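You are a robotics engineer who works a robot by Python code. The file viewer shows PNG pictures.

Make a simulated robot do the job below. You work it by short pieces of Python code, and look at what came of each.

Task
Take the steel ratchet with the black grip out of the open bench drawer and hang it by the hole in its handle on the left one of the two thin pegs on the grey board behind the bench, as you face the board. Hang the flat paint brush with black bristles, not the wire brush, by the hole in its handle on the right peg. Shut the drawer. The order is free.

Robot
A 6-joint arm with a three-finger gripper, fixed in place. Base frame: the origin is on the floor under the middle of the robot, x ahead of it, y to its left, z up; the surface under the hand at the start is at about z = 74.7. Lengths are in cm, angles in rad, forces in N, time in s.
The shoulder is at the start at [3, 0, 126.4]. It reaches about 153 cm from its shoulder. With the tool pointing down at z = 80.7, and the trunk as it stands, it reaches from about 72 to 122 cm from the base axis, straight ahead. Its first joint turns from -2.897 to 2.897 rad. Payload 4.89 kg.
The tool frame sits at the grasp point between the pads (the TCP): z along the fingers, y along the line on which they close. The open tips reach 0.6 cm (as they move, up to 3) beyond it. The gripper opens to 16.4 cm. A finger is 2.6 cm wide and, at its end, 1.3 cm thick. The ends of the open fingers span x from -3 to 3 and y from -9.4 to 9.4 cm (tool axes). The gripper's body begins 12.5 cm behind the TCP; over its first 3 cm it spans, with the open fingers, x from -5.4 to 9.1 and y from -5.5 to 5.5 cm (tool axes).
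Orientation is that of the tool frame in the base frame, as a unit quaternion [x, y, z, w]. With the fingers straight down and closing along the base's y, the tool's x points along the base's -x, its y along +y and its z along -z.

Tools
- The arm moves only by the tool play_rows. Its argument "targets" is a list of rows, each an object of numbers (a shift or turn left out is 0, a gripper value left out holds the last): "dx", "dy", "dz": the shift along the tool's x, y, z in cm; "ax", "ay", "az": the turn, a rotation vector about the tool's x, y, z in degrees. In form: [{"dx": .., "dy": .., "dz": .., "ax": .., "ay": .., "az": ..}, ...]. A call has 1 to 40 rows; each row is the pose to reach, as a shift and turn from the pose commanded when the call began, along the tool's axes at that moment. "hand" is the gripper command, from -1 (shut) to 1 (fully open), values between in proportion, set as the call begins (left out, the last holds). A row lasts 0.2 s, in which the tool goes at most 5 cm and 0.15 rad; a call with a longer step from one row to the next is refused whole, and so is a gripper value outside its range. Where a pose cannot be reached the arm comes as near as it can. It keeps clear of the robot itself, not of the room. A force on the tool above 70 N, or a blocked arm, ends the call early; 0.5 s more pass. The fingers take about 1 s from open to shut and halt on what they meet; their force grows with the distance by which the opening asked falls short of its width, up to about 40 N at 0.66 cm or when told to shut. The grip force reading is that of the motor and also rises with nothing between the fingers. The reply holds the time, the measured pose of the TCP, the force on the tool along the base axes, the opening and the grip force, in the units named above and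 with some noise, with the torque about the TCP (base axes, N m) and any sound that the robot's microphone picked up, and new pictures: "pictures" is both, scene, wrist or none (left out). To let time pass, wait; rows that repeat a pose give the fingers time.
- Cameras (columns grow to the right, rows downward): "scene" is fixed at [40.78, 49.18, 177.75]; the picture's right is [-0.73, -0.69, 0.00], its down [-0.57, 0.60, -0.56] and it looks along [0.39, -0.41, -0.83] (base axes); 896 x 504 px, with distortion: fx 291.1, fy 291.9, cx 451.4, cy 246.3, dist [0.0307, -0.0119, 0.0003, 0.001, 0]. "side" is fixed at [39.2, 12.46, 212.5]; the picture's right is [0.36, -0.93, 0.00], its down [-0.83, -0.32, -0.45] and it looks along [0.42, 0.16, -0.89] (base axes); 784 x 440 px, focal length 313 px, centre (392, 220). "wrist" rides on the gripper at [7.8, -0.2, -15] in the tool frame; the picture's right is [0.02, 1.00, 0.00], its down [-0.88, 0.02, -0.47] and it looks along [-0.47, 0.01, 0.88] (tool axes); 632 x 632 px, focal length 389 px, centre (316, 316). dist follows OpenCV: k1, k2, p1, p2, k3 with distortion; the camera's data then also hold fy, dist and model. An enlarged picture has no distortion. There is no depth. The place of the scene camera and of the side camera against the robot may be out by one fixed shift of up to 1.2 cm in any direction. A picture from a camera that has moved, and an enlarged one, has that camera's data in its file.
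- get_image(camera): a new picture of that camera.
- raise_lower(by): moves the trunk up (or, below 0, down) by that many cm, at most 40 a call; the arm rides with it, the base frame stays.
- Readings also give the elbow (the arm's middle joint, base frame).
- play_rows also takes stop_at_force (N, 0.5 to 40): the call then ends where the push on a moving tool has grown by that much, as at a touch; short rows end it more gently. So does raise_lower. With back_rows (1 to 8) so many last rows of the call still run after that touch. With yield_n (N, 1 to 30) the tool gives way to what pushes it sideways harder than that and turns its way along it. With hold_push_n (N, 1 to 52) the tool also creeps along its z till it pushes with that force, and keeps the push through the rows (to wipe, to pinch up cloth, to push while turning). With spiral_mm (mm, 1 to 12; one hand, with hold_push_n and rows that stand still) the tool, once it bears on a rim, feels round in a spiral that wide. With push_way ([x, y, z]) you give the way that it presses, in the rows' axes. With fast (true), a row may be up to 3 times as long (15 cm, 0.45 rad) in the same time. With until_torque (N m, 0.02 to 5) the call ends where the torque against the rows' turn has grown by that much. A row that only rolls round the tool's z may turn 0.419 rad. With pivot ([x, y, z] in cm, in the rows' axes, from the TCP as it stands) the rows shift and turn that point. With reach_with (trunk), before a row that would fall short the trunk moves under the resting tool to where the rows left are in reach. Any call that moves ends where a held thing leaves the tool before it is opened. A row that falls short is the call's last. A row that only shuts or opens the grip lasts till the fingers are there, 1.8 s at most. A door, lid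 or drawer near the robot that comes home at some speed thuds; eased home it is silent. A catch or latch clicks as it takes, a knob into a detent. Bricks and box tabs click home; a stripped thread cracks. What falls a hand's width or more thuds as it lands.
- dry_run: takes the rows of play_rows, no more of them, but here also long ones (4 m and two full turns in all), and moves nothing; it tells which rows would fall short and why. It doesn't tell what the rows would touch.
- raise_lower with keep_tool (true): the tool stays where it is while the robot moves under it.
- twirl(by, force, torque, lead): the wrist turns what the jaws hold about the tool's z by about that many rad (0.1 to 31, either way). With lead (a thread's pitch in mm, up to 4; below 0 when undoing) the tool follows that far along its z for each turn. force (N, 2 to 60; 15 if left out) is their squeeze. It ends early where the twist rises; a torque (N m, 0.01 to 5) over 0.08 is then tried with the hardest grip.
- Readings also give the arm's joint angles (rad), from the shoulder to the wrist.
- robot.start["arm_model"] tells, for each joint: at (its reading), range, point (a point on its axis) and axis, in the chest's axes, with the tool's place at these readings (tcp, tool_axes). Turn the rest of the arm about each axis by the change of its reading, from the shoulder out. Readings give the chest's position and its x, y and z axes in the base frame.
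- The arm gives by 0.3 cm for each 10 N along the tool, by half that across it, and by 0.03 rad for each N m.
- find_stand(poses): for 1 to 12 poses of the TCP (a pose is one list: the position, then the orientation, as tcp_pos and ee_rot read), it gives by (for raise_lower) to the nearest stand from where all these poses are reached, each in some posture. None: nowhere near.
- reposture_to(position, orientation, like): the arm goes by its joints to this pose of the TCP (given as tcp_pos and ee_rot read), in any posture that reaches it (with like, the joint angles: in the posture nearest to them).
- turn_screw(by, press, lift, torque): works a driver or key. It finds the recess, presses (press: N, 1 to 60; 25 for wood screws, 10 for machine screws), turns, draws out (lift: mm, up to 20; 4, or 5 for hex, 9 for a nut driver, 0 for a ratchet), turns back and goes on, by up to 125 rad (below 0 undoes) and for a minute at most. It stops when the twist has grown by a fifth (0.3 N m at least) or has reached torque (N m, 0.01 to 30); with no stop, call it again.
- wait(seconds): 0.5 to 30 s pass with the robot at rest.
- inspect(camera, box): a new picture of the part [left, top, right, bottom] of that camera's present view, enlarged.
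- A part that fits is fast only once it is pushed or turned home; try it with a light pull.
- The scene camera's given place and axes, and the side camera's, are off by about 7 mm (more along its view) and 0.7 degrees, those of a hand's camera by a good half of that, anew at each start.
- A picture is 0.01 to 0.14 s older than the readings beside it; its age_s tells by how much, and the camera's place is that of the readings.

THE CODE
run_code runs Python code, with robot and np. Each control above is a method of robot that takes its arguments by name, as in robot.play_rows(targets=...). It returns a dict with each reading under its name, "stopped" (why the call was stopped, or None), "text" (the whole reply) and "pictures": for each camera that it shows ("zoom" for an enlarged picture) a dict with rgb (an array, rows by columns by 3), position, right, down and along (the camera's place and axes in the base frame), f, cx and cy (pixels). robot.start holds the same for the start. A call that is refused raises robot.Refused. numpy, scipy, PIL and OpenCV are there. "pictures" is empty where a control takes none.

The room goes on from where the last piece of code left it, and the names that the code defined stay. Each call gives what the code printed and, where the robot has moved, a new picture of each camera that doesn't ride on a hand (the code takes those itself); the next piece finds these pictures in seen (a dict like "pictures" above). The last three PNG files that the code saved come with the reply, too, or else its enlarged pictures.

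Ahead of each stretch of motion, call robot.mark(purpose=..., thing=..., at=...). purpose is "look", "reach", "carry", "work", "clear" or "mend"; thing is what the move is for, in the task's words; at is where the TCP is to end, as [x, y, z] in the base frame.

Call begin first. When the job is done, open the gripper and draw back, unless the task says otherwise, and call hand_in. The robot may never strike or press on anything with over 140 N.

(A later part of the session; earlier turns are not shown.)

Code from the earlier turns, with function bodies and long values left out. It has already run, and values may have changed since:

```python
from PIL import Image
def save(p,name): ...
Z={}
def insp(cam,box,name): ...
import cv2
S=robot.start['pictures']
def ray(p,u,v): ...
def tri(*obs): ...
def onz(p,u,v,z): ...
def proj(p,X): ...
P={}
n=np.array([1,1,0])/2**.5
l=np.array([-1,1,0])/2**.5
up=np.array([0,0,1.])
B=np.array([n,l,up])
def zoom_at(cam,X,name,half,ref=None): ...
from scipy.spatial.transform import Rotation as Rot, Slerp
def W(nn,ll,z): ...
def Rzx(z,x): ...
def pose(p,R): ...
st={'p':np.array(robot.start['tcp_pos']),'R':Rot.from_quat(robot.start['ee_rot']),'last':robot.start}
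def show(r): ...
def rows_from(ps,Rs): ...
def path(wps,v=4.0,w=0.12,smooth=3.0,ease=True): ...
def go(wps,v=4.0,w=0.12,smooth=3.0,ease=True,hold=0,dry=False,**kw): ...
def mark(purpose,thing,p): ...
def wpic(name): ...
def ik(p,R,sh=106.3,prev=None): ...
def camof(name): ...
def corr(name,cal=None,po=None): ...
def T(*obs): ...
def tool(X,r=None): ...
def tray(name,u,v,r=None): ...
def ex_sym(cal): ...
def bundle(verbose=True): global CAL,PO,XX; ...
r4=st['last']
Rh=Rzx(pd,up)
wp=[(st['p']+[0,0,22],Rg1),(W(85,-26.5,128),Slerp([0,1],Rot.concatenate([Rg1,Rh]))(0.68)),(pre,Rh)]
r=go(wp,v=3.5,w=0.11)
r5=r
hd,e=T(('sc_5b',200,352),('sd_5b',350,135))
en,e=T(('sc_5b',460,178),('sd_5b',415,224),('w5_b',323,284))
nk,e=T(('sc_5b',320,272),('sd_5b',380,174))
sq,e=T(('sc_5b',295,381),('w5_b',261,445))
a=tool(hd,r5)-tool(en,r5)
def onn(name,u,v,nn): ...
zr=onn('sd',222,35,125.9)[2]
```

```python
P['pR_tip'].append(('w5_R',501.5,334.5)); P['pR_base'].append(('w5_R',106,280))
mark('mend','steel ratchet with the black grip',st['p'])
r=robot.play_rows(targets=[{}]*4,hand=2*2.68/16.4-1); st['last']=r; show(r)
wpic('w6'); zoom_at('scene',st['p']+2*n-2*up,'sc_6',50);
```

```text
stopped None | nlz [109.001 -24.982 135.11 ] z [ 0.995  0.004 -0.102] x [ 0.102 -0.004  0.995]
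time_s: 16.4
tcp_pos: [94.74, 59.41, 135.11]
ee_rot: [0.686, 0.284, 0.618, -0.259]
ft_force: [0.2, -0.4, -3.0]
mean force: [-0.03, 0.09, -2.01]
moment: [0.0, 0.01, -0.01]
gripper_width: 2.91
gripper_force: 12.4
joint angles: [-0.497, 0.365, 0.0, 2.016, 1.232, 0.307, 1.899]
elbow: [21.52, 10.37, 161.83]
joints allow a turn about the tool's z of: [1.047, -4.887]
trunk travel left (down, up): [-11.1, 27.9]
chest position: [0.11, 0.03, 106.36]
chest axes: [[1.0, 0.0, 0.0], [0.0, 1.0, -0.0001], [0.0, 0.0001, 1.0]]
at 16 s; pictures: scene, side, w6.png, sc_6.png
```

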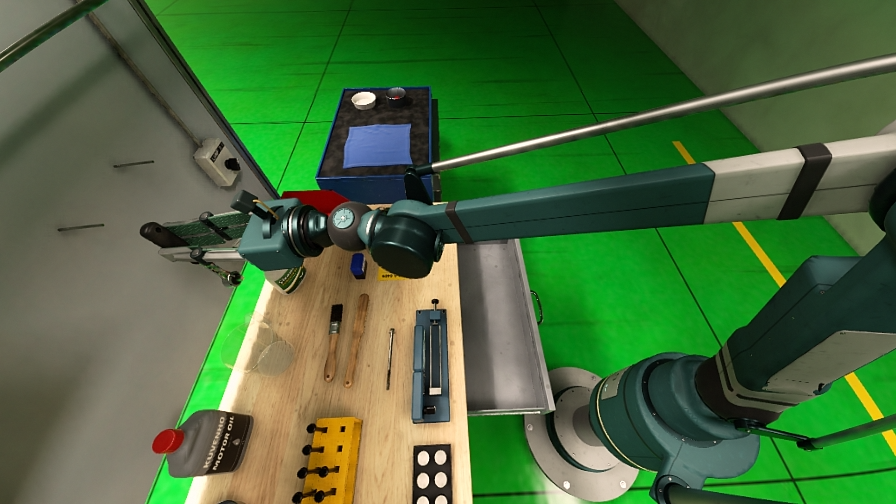

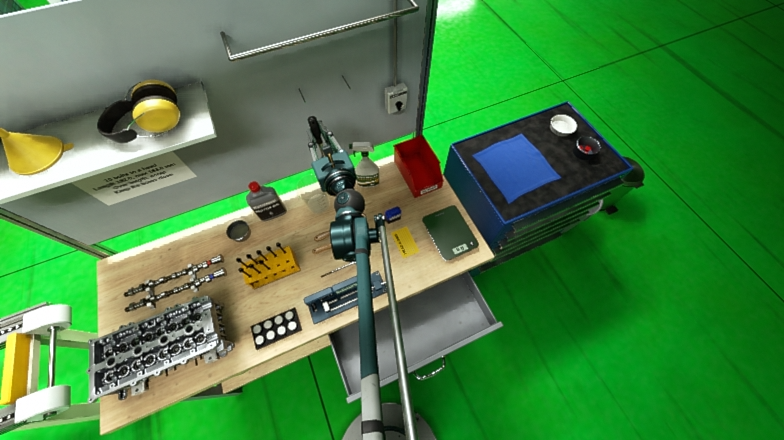

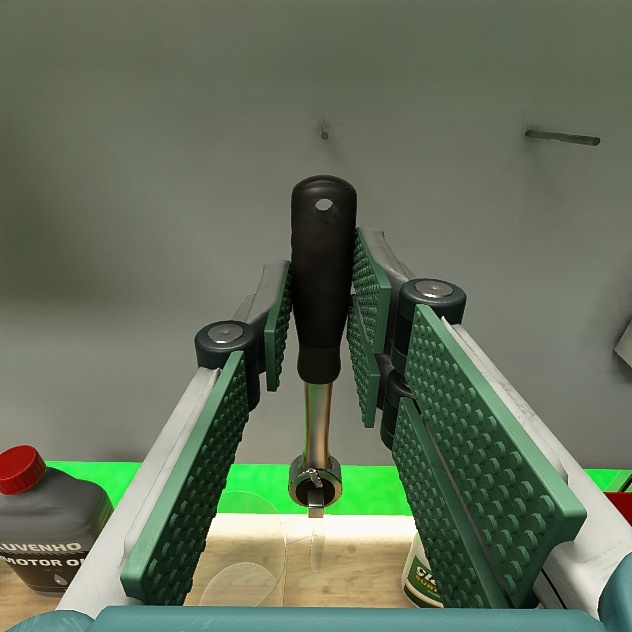

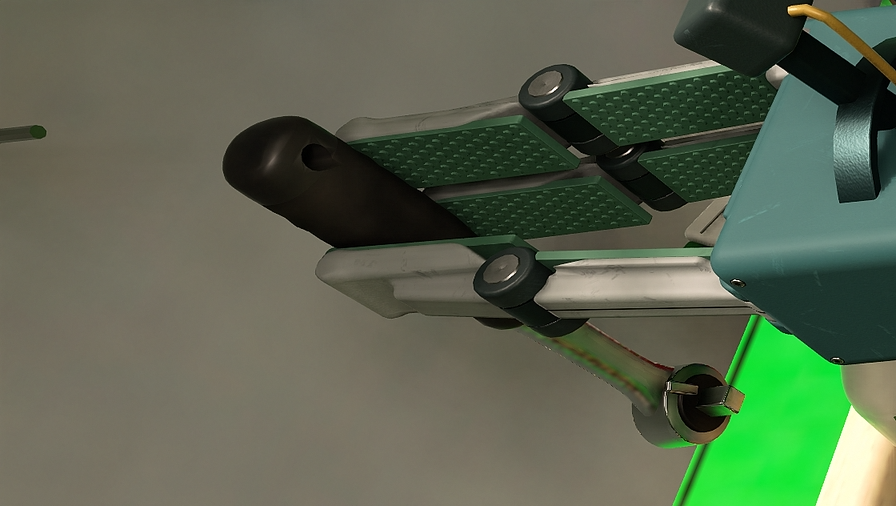

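```python
r=robot.play_rows(targets=[{}],hand=-1); st['last']=r; r7=r; show(r)
wpic('w7'); insp('wrist',[270,450,360,540],'w7_q'); insp('wrist',[270,120,380,230],'w7_h'); zoom_at('scene',st['p']+2*n-2*up,'sc_7',45);
```

```text
stopped None | nlz [109.036 -25.003 135.15 ] z [ 0.995  0.002 -0.1  ] x [ 0.1   -0.005  0.995]
time_s: 17.2
tcp_pos: [94.78, 59.42, 135.15]
ee_rot: [0.686, 0.283, 0.619, -0.259]
ft_force: [-0.5, -0.2, -2.7]
mean force: [-0.05, 0.14, -2.39]
moment: [-0.01, 0.03, 0.02]
gripper_width: 2.91
gripper_force: 38.4
joint angles: [-0.497, 0.367, 0.0, 2.014, 1.232, 0.307, 1.899]
elbow: [21.52, 10.37, 161.83]
joints allow a turn about the tool's z of: [1.047, -4.887]
trunk travel left (down, up): [-11.1, 27.9]
chest position: [0.12, 0.02, 106.36]
chest axes: [[1.0, 0.0, -0.0001], [0.0, 1.0, -0.0001], [0.0001, 0.0001, 1.0]]
w7_q {'position': array([ 84.6 ,  49.49, 144.46]), 'right': array([ 0.71 , -0.704,  0.017]), 'down': array([-0.384, -0.407, -0.829]), 'along': array([ 0.59 ,  0.582, -0.559]), 'f': 2729.4, 'cx': 323.0, 'cy': -941.0, 'age_s': 0.038} (632, 632, 3)
w7_h {'position': array([ 84.6 ,  49.49, 144.46]), 'right': array([ 0.71 , -0.704,  0.017]), 'down': array([-0.384, -0.407, -0.829]), 'along': array([ 0.59 ,  0.582, -0.559]), 'f': 2233.2, 'cx': 264.3, 'cy': 1126.1, 'age_s': 0.038} (632, 632, 3)
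at 17 s; pictures: scene, side, w7_q.png, w7_h.png, sc_7.png
```

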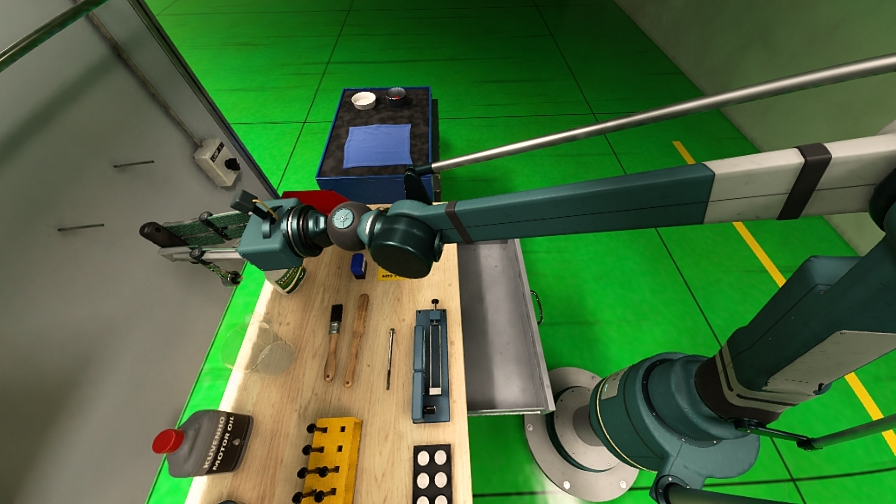

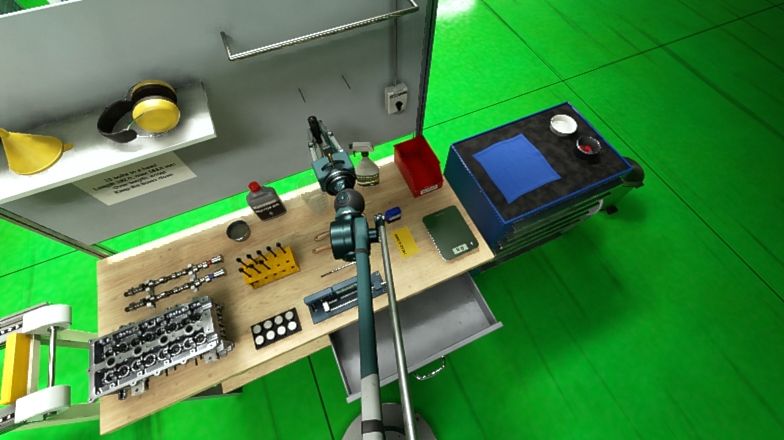

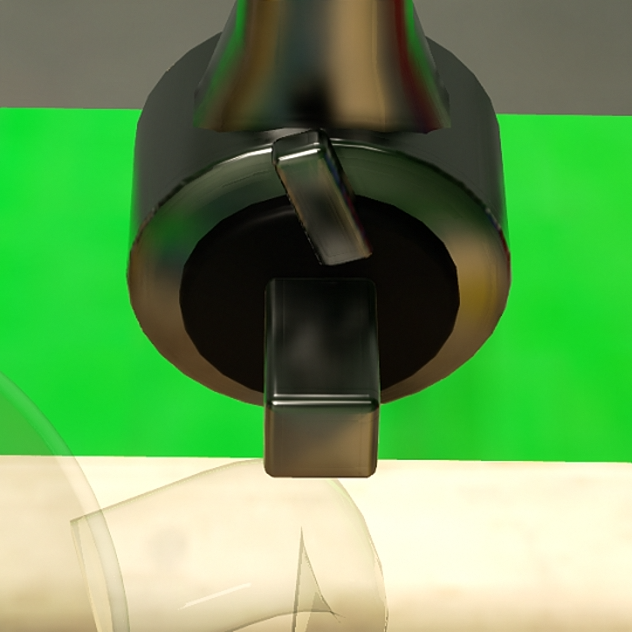

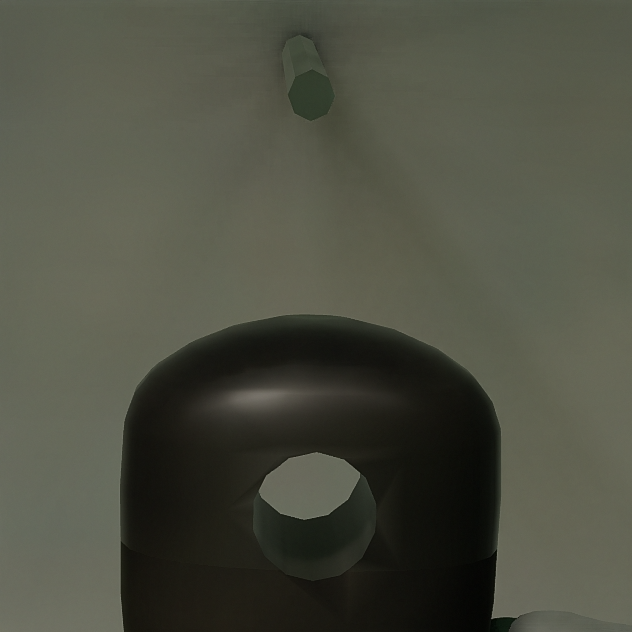

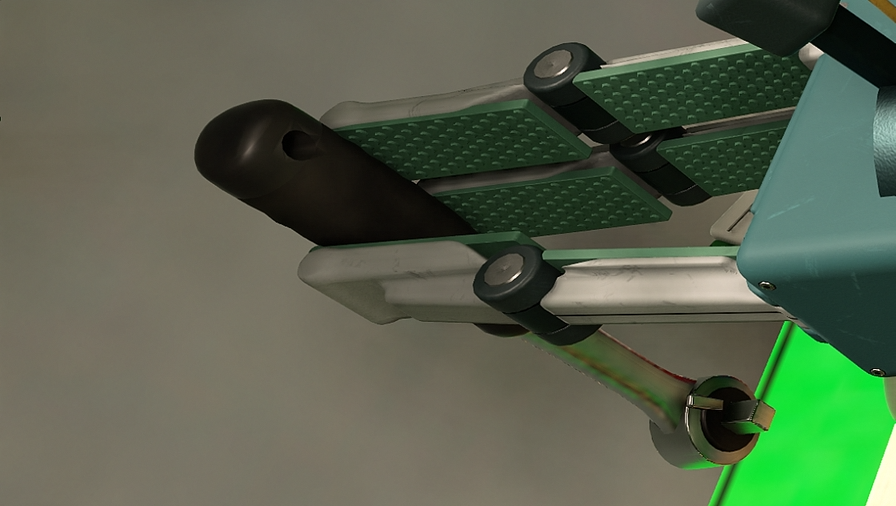

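```python
P['pL_tip'].append(('w7_h',311,95)); P['pL_base'].append(('w7_h',300,54))
P['h7']=[('w7_h',314.5,516),('sc_7',299.5,145)]
P['q7']=[('w7_q',322,440),('sc_7',764,415)]
bundle(['pL_tip','pL_base','pR_tip','pR_base','h7','q7','r_hole','r_sq'])
h7=tool(XX['h7'],r7);q7=tool(XX['q7'],r7);print(h7,q7,np.linalg.norm(h7-q7))
h4=tool(XX['r_hole'],r4);q4=tool(XX['r_sq'],r4);print(h4,q4,np.linalg.norm(h4-q4))
a7=np.degrees(np.arctan2((q7-h7)[2],-(q7-h7)[0]));a4=np.degrees(np.arctan2((q4-h4)[2],-(q4-h4)[0]));print(a7,a4,a7-a4)
# far rim: its lowest point at v=520, centre column ~309
o,d=tray('w7_h',314.5,580,r7); nb=o+d*(h7[2]-0.06-o[2])/d[2]
for th in (2.1,2.3):
    o,d=tray('w7_h',308,520,r7); fb=o+d*(nb[2]+th-o[2])/d[2]; print(nb,fb,np.degrees(np.arctan2((fb-nb)[:2],th)))
print('hole dia',123/2233*np.dot(XX['h7']-corr('w7_h')['position'],corr('w7_h')['along']),'peg',47/2233*np.dot(XX['pL_tip']-corr('w7_h')['position'],corr('w7_h')['along']))
print(tool(XX['pL_tip'],r7),tool(XX['pL_base'],r7))
```

```text
rms 0.40659651653848533 max 1.7094918347832548
scene [-0.076  0.431  0.358] [-0.025  0.058  0.784] +- [0.19  0.196 0.173] [0.138 0.107 0.124]
side [0.181 0.316 0.727] [-0.193 -0.235  0.335] +- [0.282 0.316 0.22 ] [0.143 0.139 0.133]
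wrist [-0.305 -0.042 -0.107] [-0.001  0.256 -0.068] +- [0.071 0.13  0.127] [0.077 0.086 0.15 ]
r_hole [ 49.873 -24.091  77.062] +- [0.126 0.137 0.163] [0.01, 0.03, 0.01, 0.02, 0.0]
r_sq [ 49.894 -41.175  77.891] +- [0.135 0.116 0.111] [0.03, 0.05, 0.0, 0.03, 0.0]
pL_tip [117.883 -25.07  140.786] +- [0.106 0.095 0.159] [0.01, 0.01, 0.0, 0.01]
pL_base [125.738 -25.078 139.989] +- [0.12  0.11  0.158] [0.02, 0.02, 0.01, 0.01]
pR_tip [117.892 -40.049 140.772] +- [0.137 0.088 0.141] [0.01, 0.0, 0.01]
pR_base [125.7   -40.039 139.969] +- [0.16  0.1   0.141] [0.01, 0.01, 0.01]
h7 [110.61  -25.03  139.171] +- [0.107 0.088 0.165] [0.01, 0.01]
q7 [107.134 -25.001 122.361] +- [0.106 0.077 0.189] [0.0, 0.0]
[4.159 0.01  1.163] [-12.915   0.059  -0.609] 17.16544269152222
[ 4.619 -0.111  1.115] [-12.466  -0.114   0.298] 17.10406284819868
-5.924309382096038 -2.735332345609665 -3.1889770364863734
[3.71  0.023 1.103] [3.656 0.02  3.203] [-1.472 -0.099]
[3.71  0.023 1.103] [3.61  0.025 3.403] [-2.496  0.048]
hole dia 0.8888979478984141 peg 0.44754166809999224
[6.496 0.053 8.237] [ 6.491  0.078 16.132]
at 17 s; pictures: none, as the robot has not moved
```

```python
pd=XX['pL_base']-XX['pL_tip']+XX['pR_base']-XX['pR_tip'];pd/=np.linalg.norm(pd)
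Rh=Rzx(pd,up)
Rh1=Rh*Rot.from_euler('y',2.7,degrees=True)
ha=np.array([-np.sin(np.radians(2.7)),0,np.cos(np.radians(2.7))]); print(Rh1.apply(ha),pd)
hfar=h7+2.3*ha
off=np.mean([np.array(x['tcp_pos']) for x in (r5,r7)],0)-st['p']; print('meas-cmd',B@off)
tipL=XX['pL_tip'].copy()
def hangL(s): return tipL+s*pd-Rh1.apply(hfar)-off
mark('carry','steel ratchet with the black grip',hangL(6))
r=go([(hangL(-0.7),Rh1)],v=1.8); r8=r
wpic('w8'); insp('wrist',[280,155,370,245],'w8_h'); zoom_at('scene',tipL-2*n,'sc_8',42);zoom_at('side',tipL-2*n,'sd_8',25)
print('tip in tool',tool(tipL),'wanted',hfar+0.7*ha,'pix',proj(corr('w8_h'),tipL),proj(corr('w8_h'),np.array(r['tcp_pos'])+Rot.from_quat(r['ee_rot']).apply(hfar+0.7*ha)))
```

```text
[ 0.703  0.704 -0.102] [ 0.703  0.704 -0.102]
meas-cmd [ 0.067 -0.056 -0.062]
5 rows; cmd [113.443 -25.005 137.063]
stopped None | nlz [113.455 -24.968 137.06 ] z [ 0.998 -0.004 -0.056] x [ 0.056 -0.002  0.998]
time_s: 18.6
tcp_pos: [97.88, 62.57, 137.06]
ee_rot: [0.672, 0.276, 0.635, -0.262]
ft_force: [0.7, 0.1, -2.1]
moment: [-0.02, 0.01, -0.01]
gripper_width: 2.91
gripper_force: 38.0
joint angles: [-0.513, 0.428, 0.0, 1.977, 1.365, 0.274, 1.772]
elbow: [24.62, 11.95, 160.2]
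joints allow a turn about the tool's z of: [1.222, -4.712]
trunk travel left (down, up): [-11.1, 27.9]
chest position: [0.13, 0.03, 106.36]
chest axes: [[1.0, -0.0001, -0.0002], [0.0001, 1.0, -0.0001], [0.0002, 0.0001, 1.0]]
w8_h {'position': array([ 87.72,  52.4 , 145.69]), 'right': array([ 0.705, -0.709,  0.021]), 'down': array([-0.358, -0.381, -0.853]), 'along': array([ 0.612,  0.594, -0.522]), 'f': 2729.4, 'cx': 252.8, 'cy': 1130.6, 'age_s': 0.049} (632, 632, 3)
tip in tool [3.968 0.076 4.213] wanted [4.018 0.01  4.16 ] pix [278.331 313.72 ] [268.843 307.654]
at 19 s; pictures: scene, side, w8_h.png, sc_8.png, sd_8.png
```

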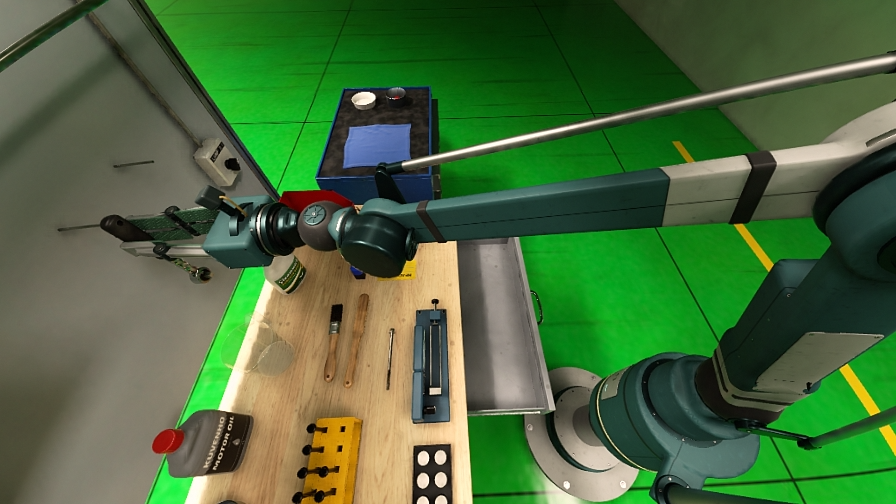

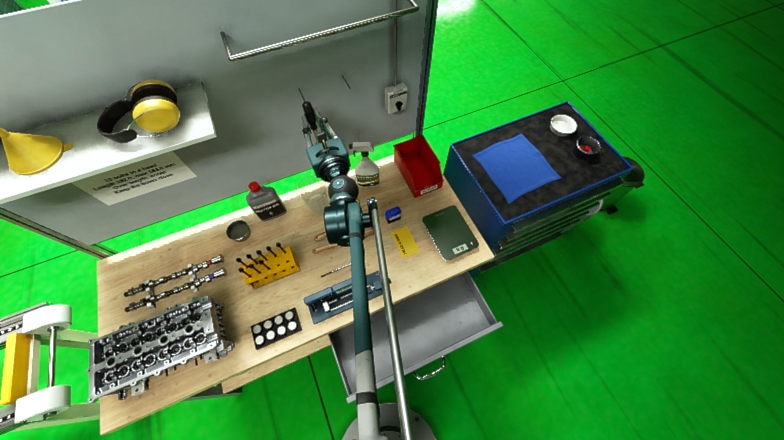

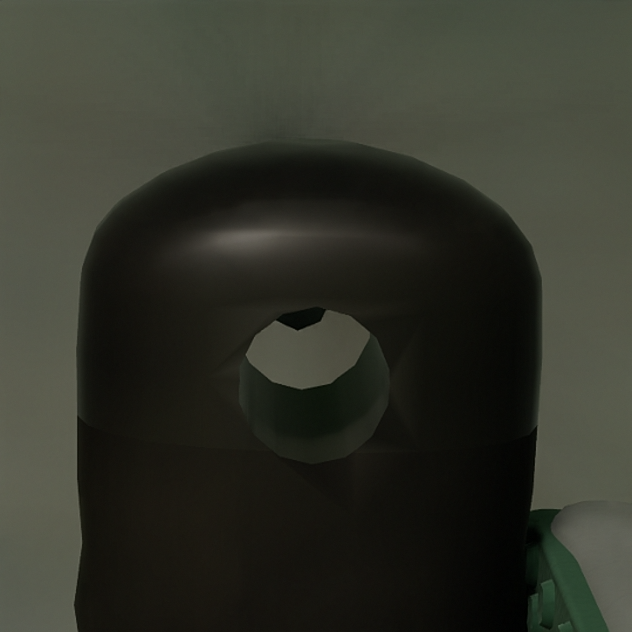

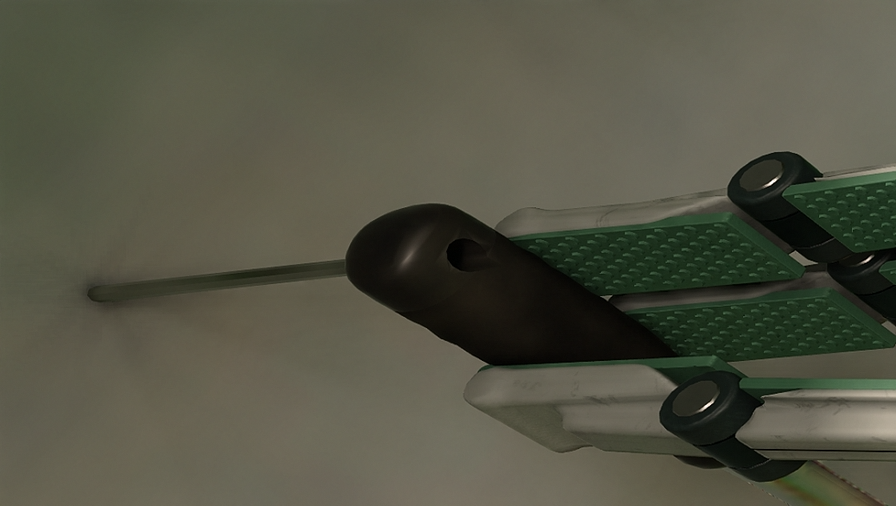

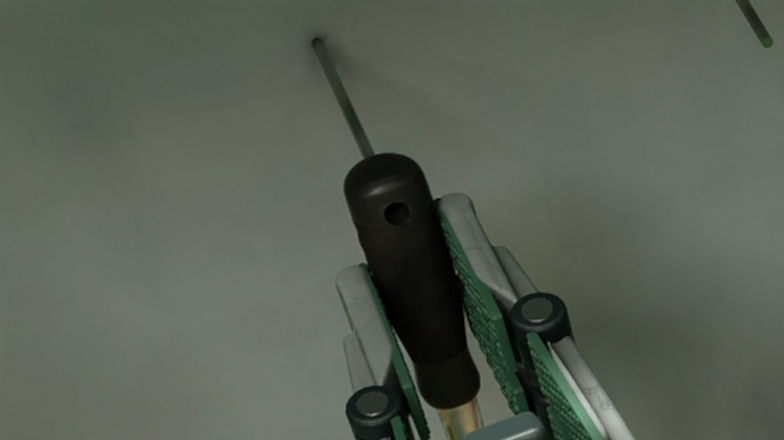

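```python
r=go([(hangL(6.0)+0.03*up,Rh1)],v=1.0,stop_at_force=6)
wpic('w9'); zoom_at('scene',tipL+2*n,'sc_9',42);
```

```text
9 rows; cmd [120.109 -25.005 136.412]
stopped None | nlz [120.024 -25.088 136.44 ] z [ 0.998 -0.004 -0.056] x [ 0.056 -0.002  0.998]
time_s: 21.9
tcp_pos: [102.61, 67.13, 136.44]
ee_rot: [0.672, 0.276, 0.635, -0.262]
ft_force: [0.1, -0.4, -2.0]
moment: [0.01, 0.01, -0.02]
gripper_width: 2.91
gripper_force: 38.1
joint angles: [-0.532, 0.532, 0.0, 1.932, 1.351, 0.255, 1.785]
elbow: [28.88, 15.08, 157.31]
joints allow a turn about the tool's z of: [1.222, -4.712]
trunk travel left (down, up): [-11.1, 27.9]
chest position: [0.12, 0.02, 106.36]
chest axes: [[1.0, 0.0, -0.0001], [0.0, 1.0, 0.0], [0.0001, 0.0, 1.0]]
at 22 s; pictures: scene, side, w9.png, sc_9.png
```

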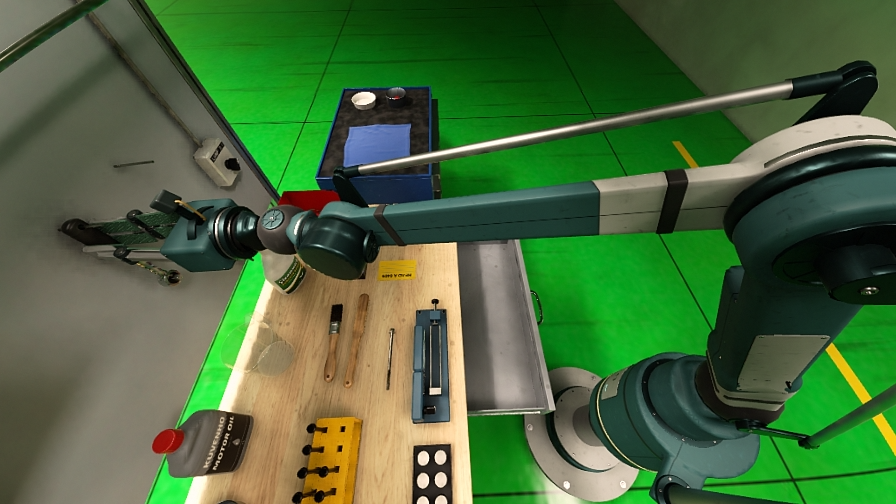

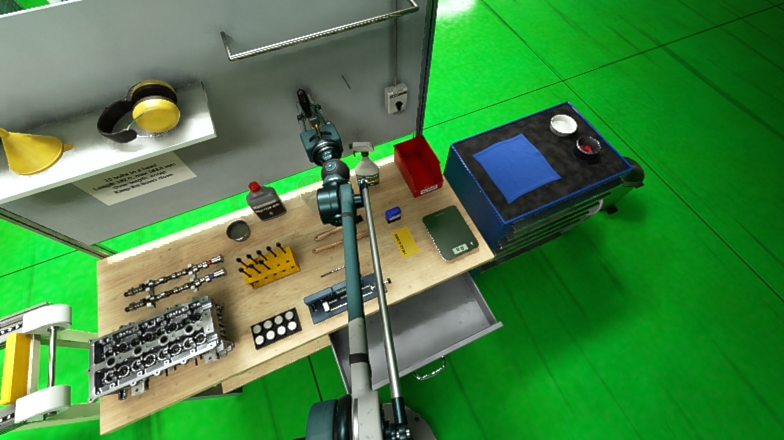

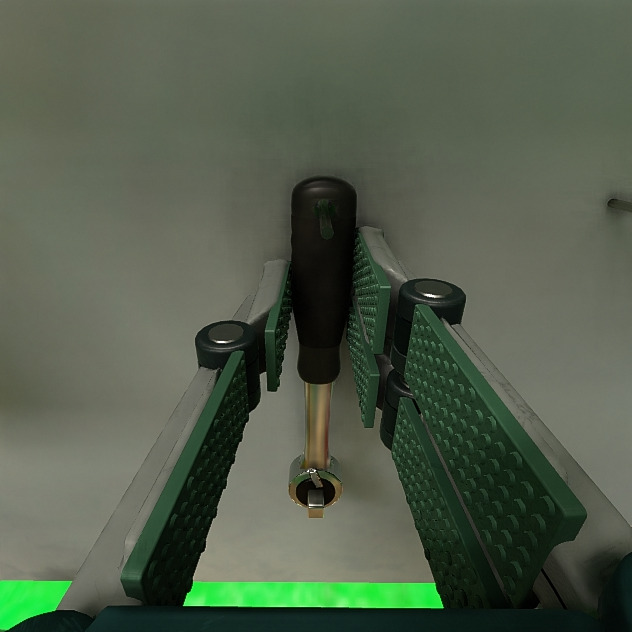

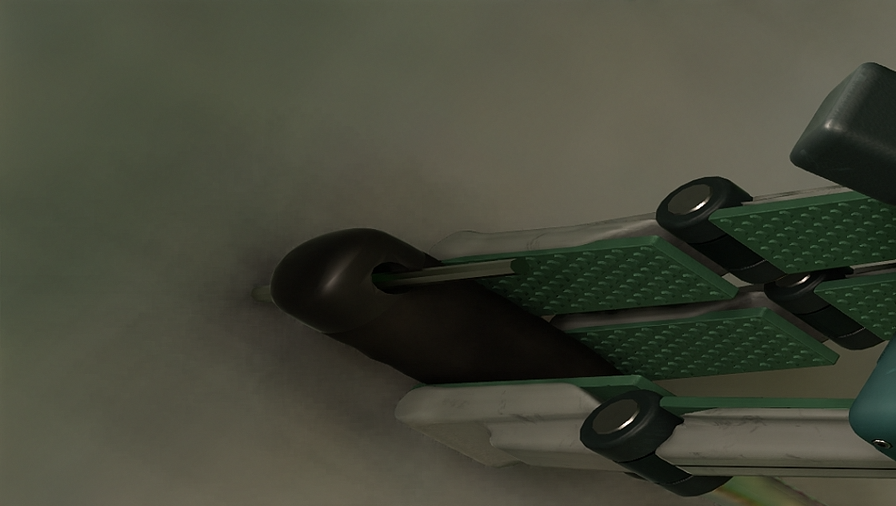

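```python
print('pad corner',tool(T(('sc_5b',349,133),('w5_b',450,82))[0],r5))
print('knuckle R',tool(T(('sc_5b',585,64),('w5',433,289))[0],r5),'knuckle L',tool(T(('sc_5b',539,271),('w5',225,333))[0],r5))
zb=90.15
for u,v in ((203,315),(130,247),(32,355),(100,417)): print('jug base',B@onz(corr('sc_b'),u,v,zb))
zoom_at('scene',W(110,-18,98),'sc_j',55);zoom_at('side',W(108,-18,97),'sd_j',30)
def ortho(name,z,n0,n1,l0,l1,s=30):
    q=corr(name); N,L=np.meshgrid(np.arange(n1,n0,-1/s),np.arange(l1,l0,-1/s),indexing='ij')
    X=N[...,None]*n+L[...,None]*l+z*up-q['position']
    u=q['cx']+q['f']*(X@q['right'])/(X@q['along']);v=q['cy']+q['f']*(X@q['down'])/(X@q['along'])
    im=cv2.remap(q['rgb'],u.astype('f4')-.5,v.astype('f4')-.5,cv2.INTER_LINEAR).copy()
    for a in range(int(n0)+1,int(n1)+1):
        y=int((n1-a)*s); cv2.line(im,(0,y),(8,y),(255,255,0)); cv2.putText(im,str(a),(10,y+4),0,.35,(255,255,0))
        for b in range(int(l0),int(l1)): cv2.circle(im,(int((l1-b)*s),y),1,(0,255,255),-1)
    for b in range(int(l0),int(l1)):
        x=int((l1-b)*s); cv2.putText(im,str(-b),(x-6,14),0,.35,(255,255,0))
    return im
Image.fromarray(ortho('sc_b',90.9,88,108,-35,-6)).save('o.png')
```

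```text
pad corner [3.087 1.483 2.551]
knuckle R [ 3.156  3.219 -4.344] knuckle L [ 1.508 -3.218 -4.436]
jug base [108.622 -17.134  90.15 ]
jug base [114.148 -21.371  90.15 ]
jug base [118.079 -15.25   90.15 ]
jug base [113.053 -11.669  90.15 ]
at 22 s; pictures: sc_j.png, sd_j.png, o.png
```

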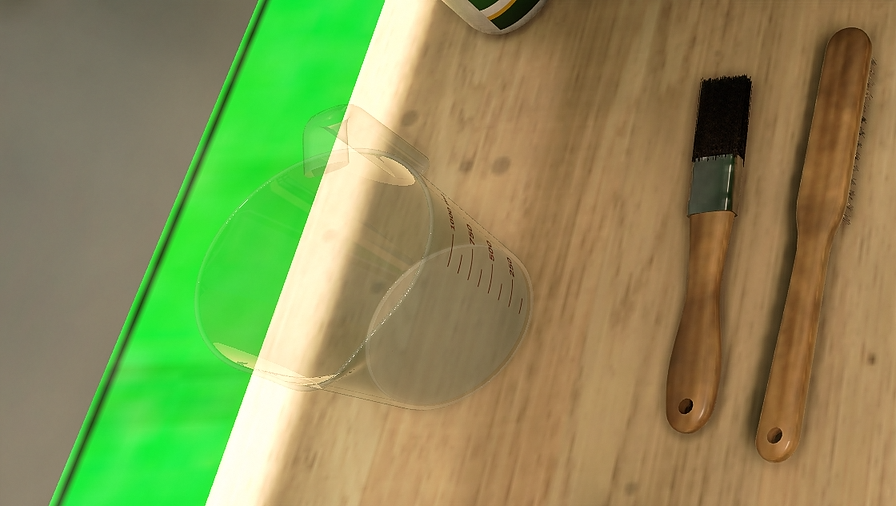

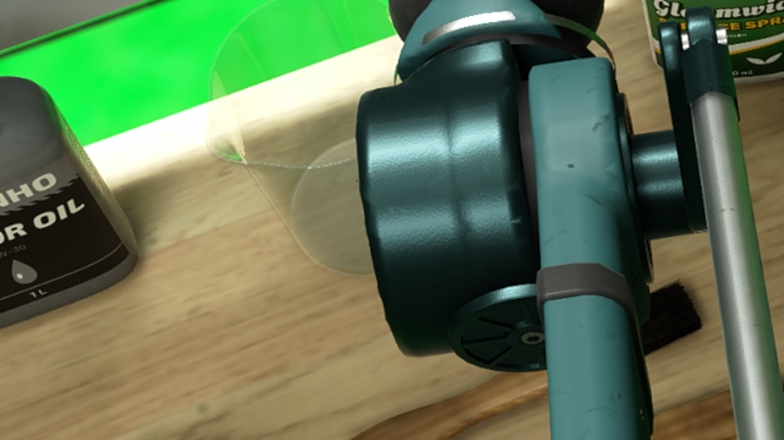

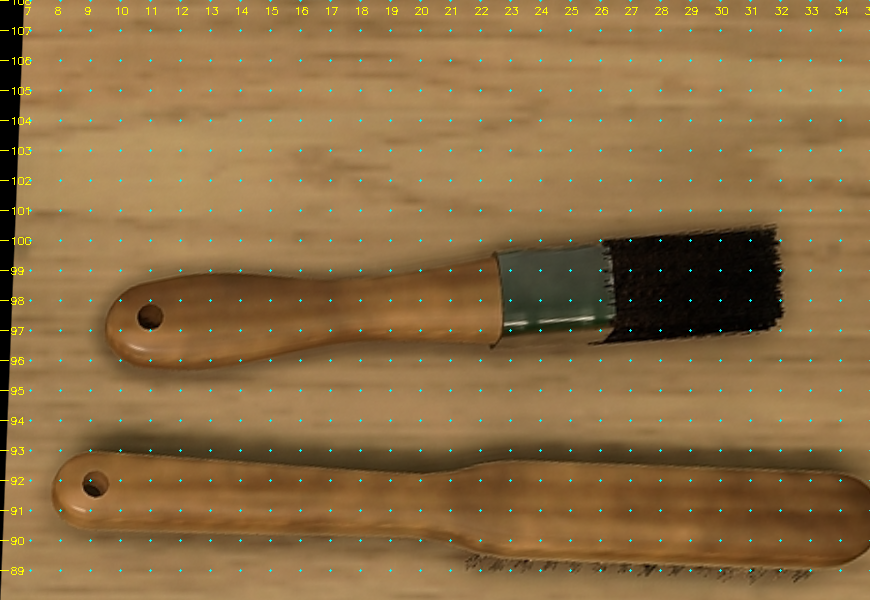

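```python
r=go([(st['p']-0.2*up+0.3*pd,Rh1)],v=1.0)
bax=W(97.25,-10.9,0)-W(98.7,-32,0);bax/=np.linalg.norm(bax)
Rb=Rzx(-up,bax); gb=XX['b_hole']-6.8*bax; gb[2]=93.1
mark('clear','steel ratchet with the black grip',st['p']-10*n)
r=robot.play_rows(targets=[{}]*2,hand=2*5.0/16.4-1); show(r)
wpic('w10')
preb=gb+[0,0,9]
wp=[(st['p']-13*n,Rh1),(W(98,-19.5,119),Slerp([0,1],Rot.concatenate([Rh1,Rb]))(0.8)),(preb,Rb)]
ps,Rs=go(wp,dry=True,smooth=2.5)
q=ik(st['p'],st['R'])[0]
for p,R in zip(ps,Rs):
    q=ik(p,R,prev=q); print(B@p,q)
```

```text
2 rows; cmd [120.407 -25.005 136.182]
stopped None | nlz [120.477 -24.918 136.15 ] z [ 0.998 -0.004 -0.056] x [ 0.056 -0.002  0.998]
time_s: 22.7
tcp_pos: [102.81, 67.57, 136.15]
ee_rot: [0.672, 0.276, 0.635, -0.262]
ft_force: [-0.3, -0.5, -3.0]
moment: [0.02, 0.01, -0.02]
gripper_width: 2.91
gripper_force: 38.2
joint angles: [-0.534, 0.538, 0.0, 1.934, 1.349, 0.255, 1.785]
elbow: [29.47, 15.49, 157.0]
joints allow a turn about the tool's z of: [1.222, -4.712]
trunk travel left (down, up): [-11.1, 27.9]
chest position: [0.12, 0.03, 106.36]
chest axes: [[1.0, 0.0, -0.0001], [0.0, 1.0, -0.0001], [0.0001, 0.0001, 1.0]]
stopped None | nlz [120.477 -24.918 136.14 ] z [ 0.998 -0.004 -0.056] x [ 0.056 -0.002  0.998]
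time_s: 23.6
tcp_pos: [102.81, 67.57, 136.14]
ee_rot: [0.672, 0.276, 0.635, -0.262]
ft_force: [-0.7, -0.7, 0.7]
mean force: [0.12, -0.15, -1.23]
moment: [-0.02, 0.0, 0.03]
gripper_width: 4.96
gripper_force: 0.1
joint angles: [-0.534, 0.539, 0.0, 1.934, 1.349, 0.255, 1.785]
elbow: [29.09, 15.53, 157.32]
joints allow a turn about the tool's z of: [1.222, -4.712]
trunk travel left (down, up): [-11.1, 27.9]
chest position: [0.11, 0.02, 106.36]
chest axes: [[1.0, 0.0, 0.0], [0.0, 1.0, 0.0], [0.0, 0.0, 1.0]]
23 every row is in reach
[119.078 -25.005 136.182] [-0.529  0.517  1.945  1.359  0.262  1.776]
[116.42  -25.005 136.182] [-0.521  0.477  1.968  1.364  0.27   1.77 ]
[112.433 -25.003 136.176] [-0.509  0.418  1.998  1.372  0.282  1.761]
[108.46  -24.924 135.929] [-0.491  0.36   2.021  1.35   0.316  1.767]
[106.642 -24.54  134.733] [-0.467  0.339  2.014  1.234  0.419  1.801]
[105.945 -24.149 133.512] [-0.45   0.338  1.997  1.143  0.517  1.806]
[105.277 -23.758 132.291] [-0.437  0.34   1.977  1.064  0.611  1.796]
[104.609 -23.367 131.07 ] [-0.427  0.344  1.956  0.992  0.701  1.778]
[103.94  -22.976 129.85 ] [-0.422  0.352  1.933  0.921  0.786  1.754]
[103.272 -22.585 128.629] [-0.42   0.361  1.91   0.852  0.866  1.728]
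[102.604 -22.194 127.408] [-0.422  0.373  1.888  0.782  0.942  1.699]
[101.935 -21.803 126.188] [-0.428  0.387  1.866  0.711  1.014  1.669]
[101.267 -21.412 124.967] [-0.438  0.402  1.845  0.639  1.083  1.639]
[100.599 -21.021 123.746] [-0.45   0.419  1.827  0.566  1.148  1.607]
[ 99.93  -20.629 122.525] [-0.466  0.436  1.811  0.492  1.21   1.575]
[ 99.262 -20.238 121.304] [-0.484  0.455  1.798  0.417  1.271  1.541]
[ 98.604 -19.845 120.018] [-0.505  0.475  1.789  0.341  1.329  1.507]
[ 98.09  -19.42  117.842] [-0.529  0.5    1.797  0.265  1.386  1.472]
[ 97.909 -18.96  113.99 ] [-0.553  0.537  1.836  0.193  1.437  1.439]
[ 97.831 -18.53  110.027] [-0.576  0.576  1.88   0.129  1.483  1.408]
[ 97.756 -18.102 106.063] [-0.6    0.617  1.925  0.065  1.527  1.376]
[ 97.706 -17.816 103.421] [-0.616  0.646  1.955  0.022  1.556  1.353]
[ 97.681 -17.674 102.1  ] [-0.624  0.661  1.97  -0.     1.571  1.341]
at 24 s; pictures: scene, side, w10.png
```

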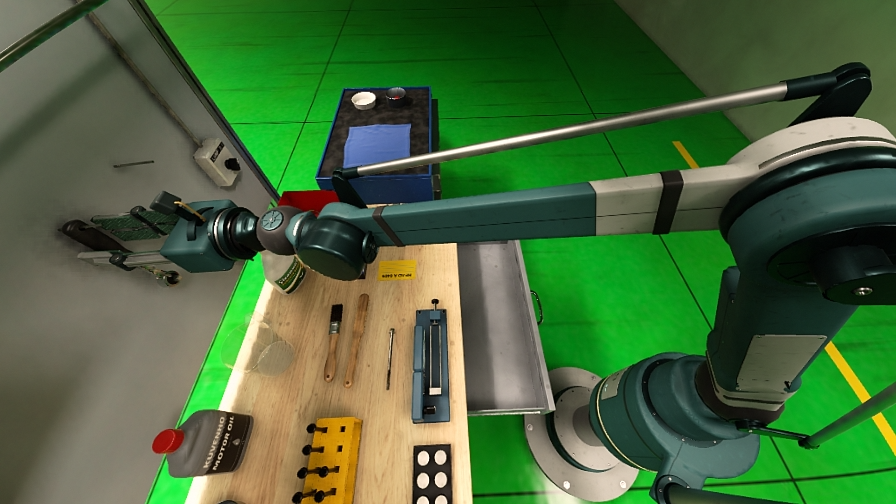

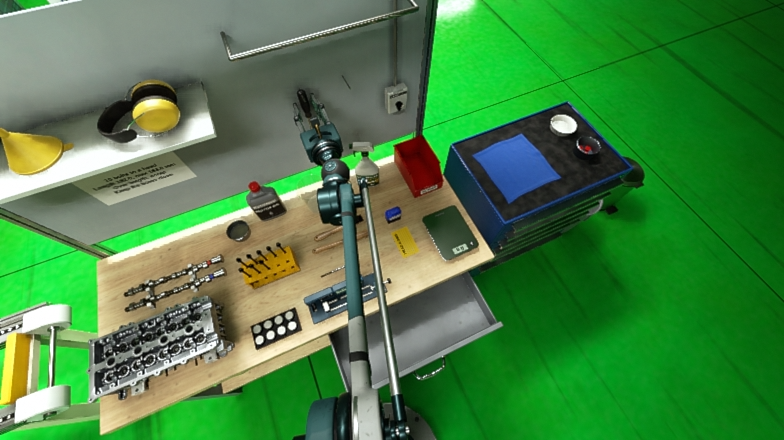

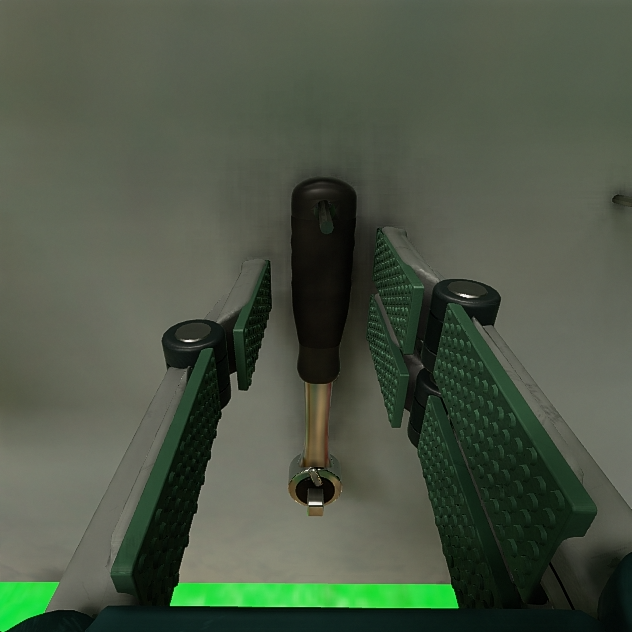

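```python
mark('reach','flat paint brush with black bristles',gb)
r=go(wp,smooth=2.5); r11=r
wpic('w11'); insp('wrist',[190,50,390,250],'w11_h'); zoom_at('scene',st['p']-6*up,'sc_11',45);
```

```text
23 rows; cmd [ 97.681 -17.674 102.1  ]
stopped None | nlz [ 97.63  -17.685 101.93 ] z [ 0.004 -0.    -1.   ] x [-0.068  0.998 -0.   ]
time_s: 29.0
tcp_pos: [81.54, 56.53, 101.93]
ee_rot: [0.351, 0.936, 0.002, 0.001]
ft_force: [0.1, -0.6, -0.6]
moment: [-0.03, 0.0, -0.01]
gripper_width: 4.96
gripper_force: 0.1
joint angles: [-0.623, 0.66, 0.0, 1.976, 0.002, 1.566, 1.339]
elbow: [32.64, 21.01, 153.41]
joints allow a turn about the tool's z of: [1.571, -4.363]
trunk travel left (down, up): [-11.1, 27.9]
chest position: [0.11, 0.03, 106.36]
chest axes: [[1.0, 0.0001, 0.0], [-0.0001, 1.0, -0.0001], [0.0, 0.0001, 1.0]]
w11_h {'position': array([ 75.51,  61.45, 116.87]), 'right': array([0.64 , 0.769, 0.007]), 'down': array([ 0.676, -0.566,  0.472]), 'along': array([ 0.367, -0.298, -0.881]), 'f': 1228.2, 'cx': 398.2, 'cy': 840.6, 'age_s': 0.033} (632, 632, 3)
at 29 s; pictures: scene, side, w11.png, w11_h.png, sc_11.png
```

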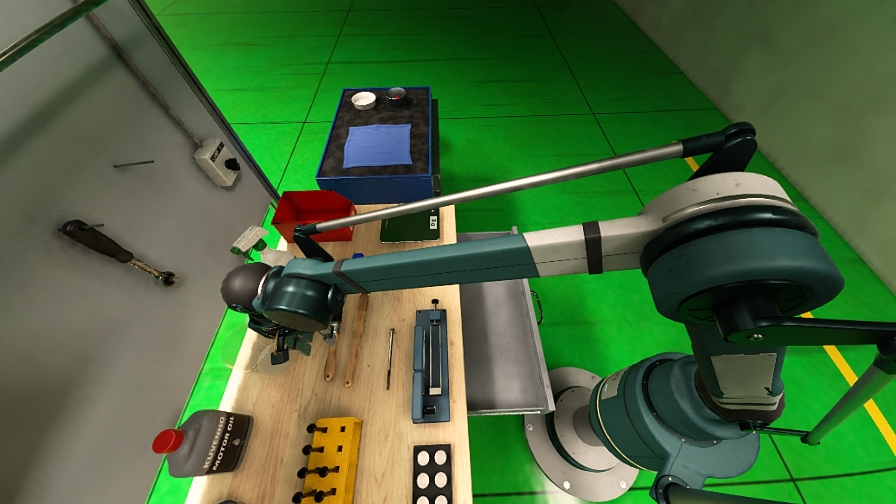

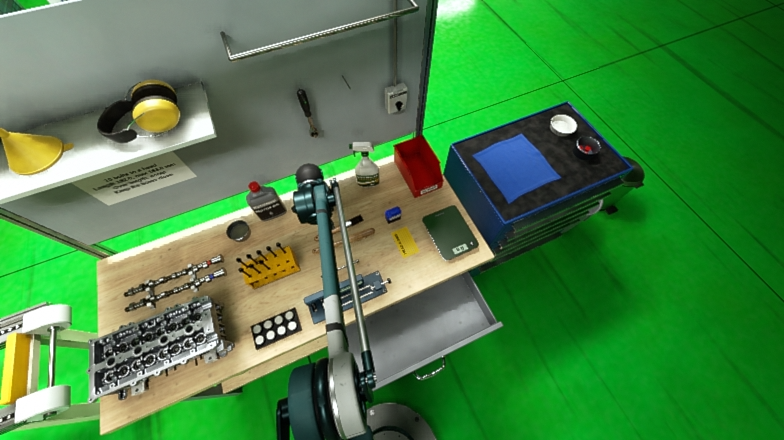

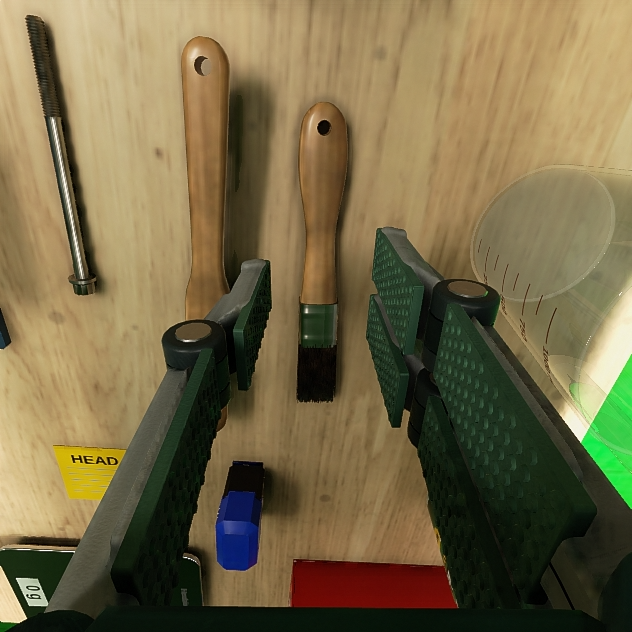

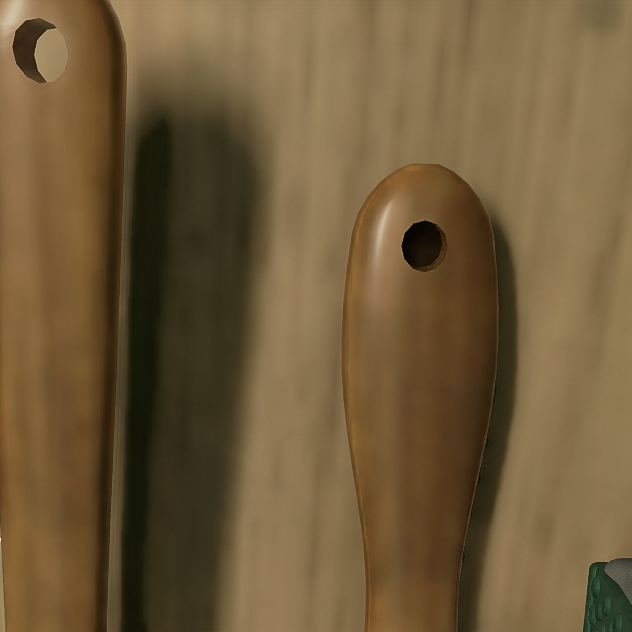

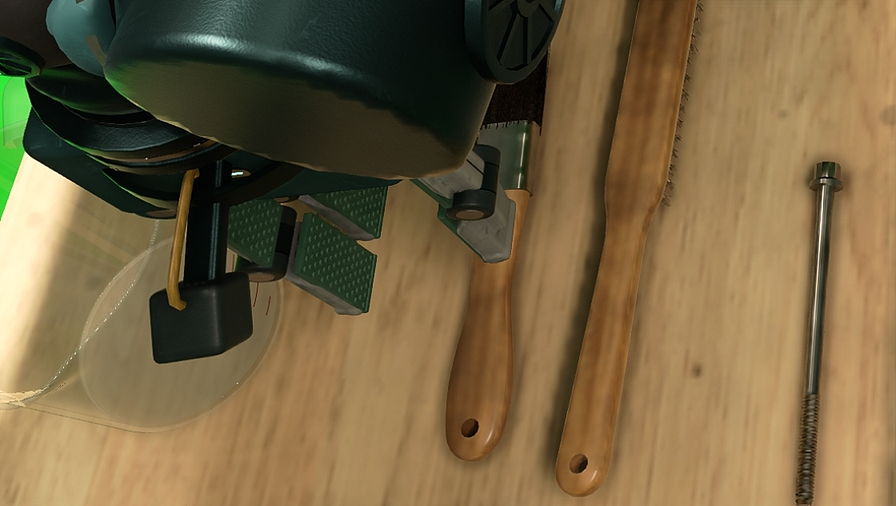

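```python
insp('wrist',[30,410,150,530],'w11_l')
insp('wrist',[340,215,440,315],'w11_f')
P['b_hole'].append(('w11_h',424.5,246)); P['wb_hole'].append(('w11_h',41,50.5))
bundle(['b_hole','wb_hole','lab1','lab2','lab3','pR_tip'])
Image.fromarray(ortho('w11',90.85,89,106,-35,-6)).save('o.png')
print(tool(XX['b_hole']))
```

```text
w11_l {'position': array([ 75.51,  61.45, 116.87]), 'right': array([0.64 , 0.769, 0.007]), 'down': array([ 0.676, -0.566,  0.472]), 'along': array([ 0.367, -0.298, -0.881]), 'f': 2047.1, 'cx': 1506.3, 'cy': -495.1, 'age_s': 0.033} (632, 632, 3)
w11_f {'position': array([ 75.51,  61.45, 116.87]), 'right': array([0.64 , 0.769, 0.007]), 'down': array([ 0.676, -0.566,  0.472]), 'along': array([ 0.367, -0.298, -0.881]), 'f': 2456.5, 'cx': -151.7, 'cy': 638.3, 'age_s': 0.033} (632, 632, 3)
rms 0.40781104250492944 max 1.7099165667977023
scene [-0.097  0.44   0.296] [-0.036  0.058  0.784] +- [0.182 0.187 0.145] [0.128 0.1   0.101]
side [0.116 0.357 0.629] [-0.166 -0.206  0.342] +- [0.259 0.312 0.189] [0.138 0.13  0.098]
wrist [-0.319 -0.069 -0.075] [-0.004  0.246 -0.045] +- [0.066 0.093 0.109] [0.076 0.08  0.102]
b_hole [ 97.33  -10.868  91.343] +- [0.098 0.087 0.155] [0.01, 0.01, 0.01, 0.0]
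wb_hole [90.944 -8.576 93.941] +- [0.093 0.091 0.13 ] [0.01, 0.01, 0.01, 0.01]
pR_tip [117.979 -40.058 140.765] +- [0.126 0.07  0.12 ] [0.01, 0.0, 0.01]
lab1 [ 74.654 -47.758  90.107] +- [0.12  0.075 0.147] [0.02, 0.06, 0.04, 0.03]
lab2 [ 74.645 -40.24   90.134] +- [0.112 0.078 0.141] [0.06, 0.08, 0.01, 0.04]
lab3 [ 87.328 -40.166  90.168] +- [0.117 0.078 0.163] [0.03, 0.06, 0.04]
[ 6.826  0.115 10.584]
at 29 s; pictures: w11_l.png, w11_f.png, o.png
```

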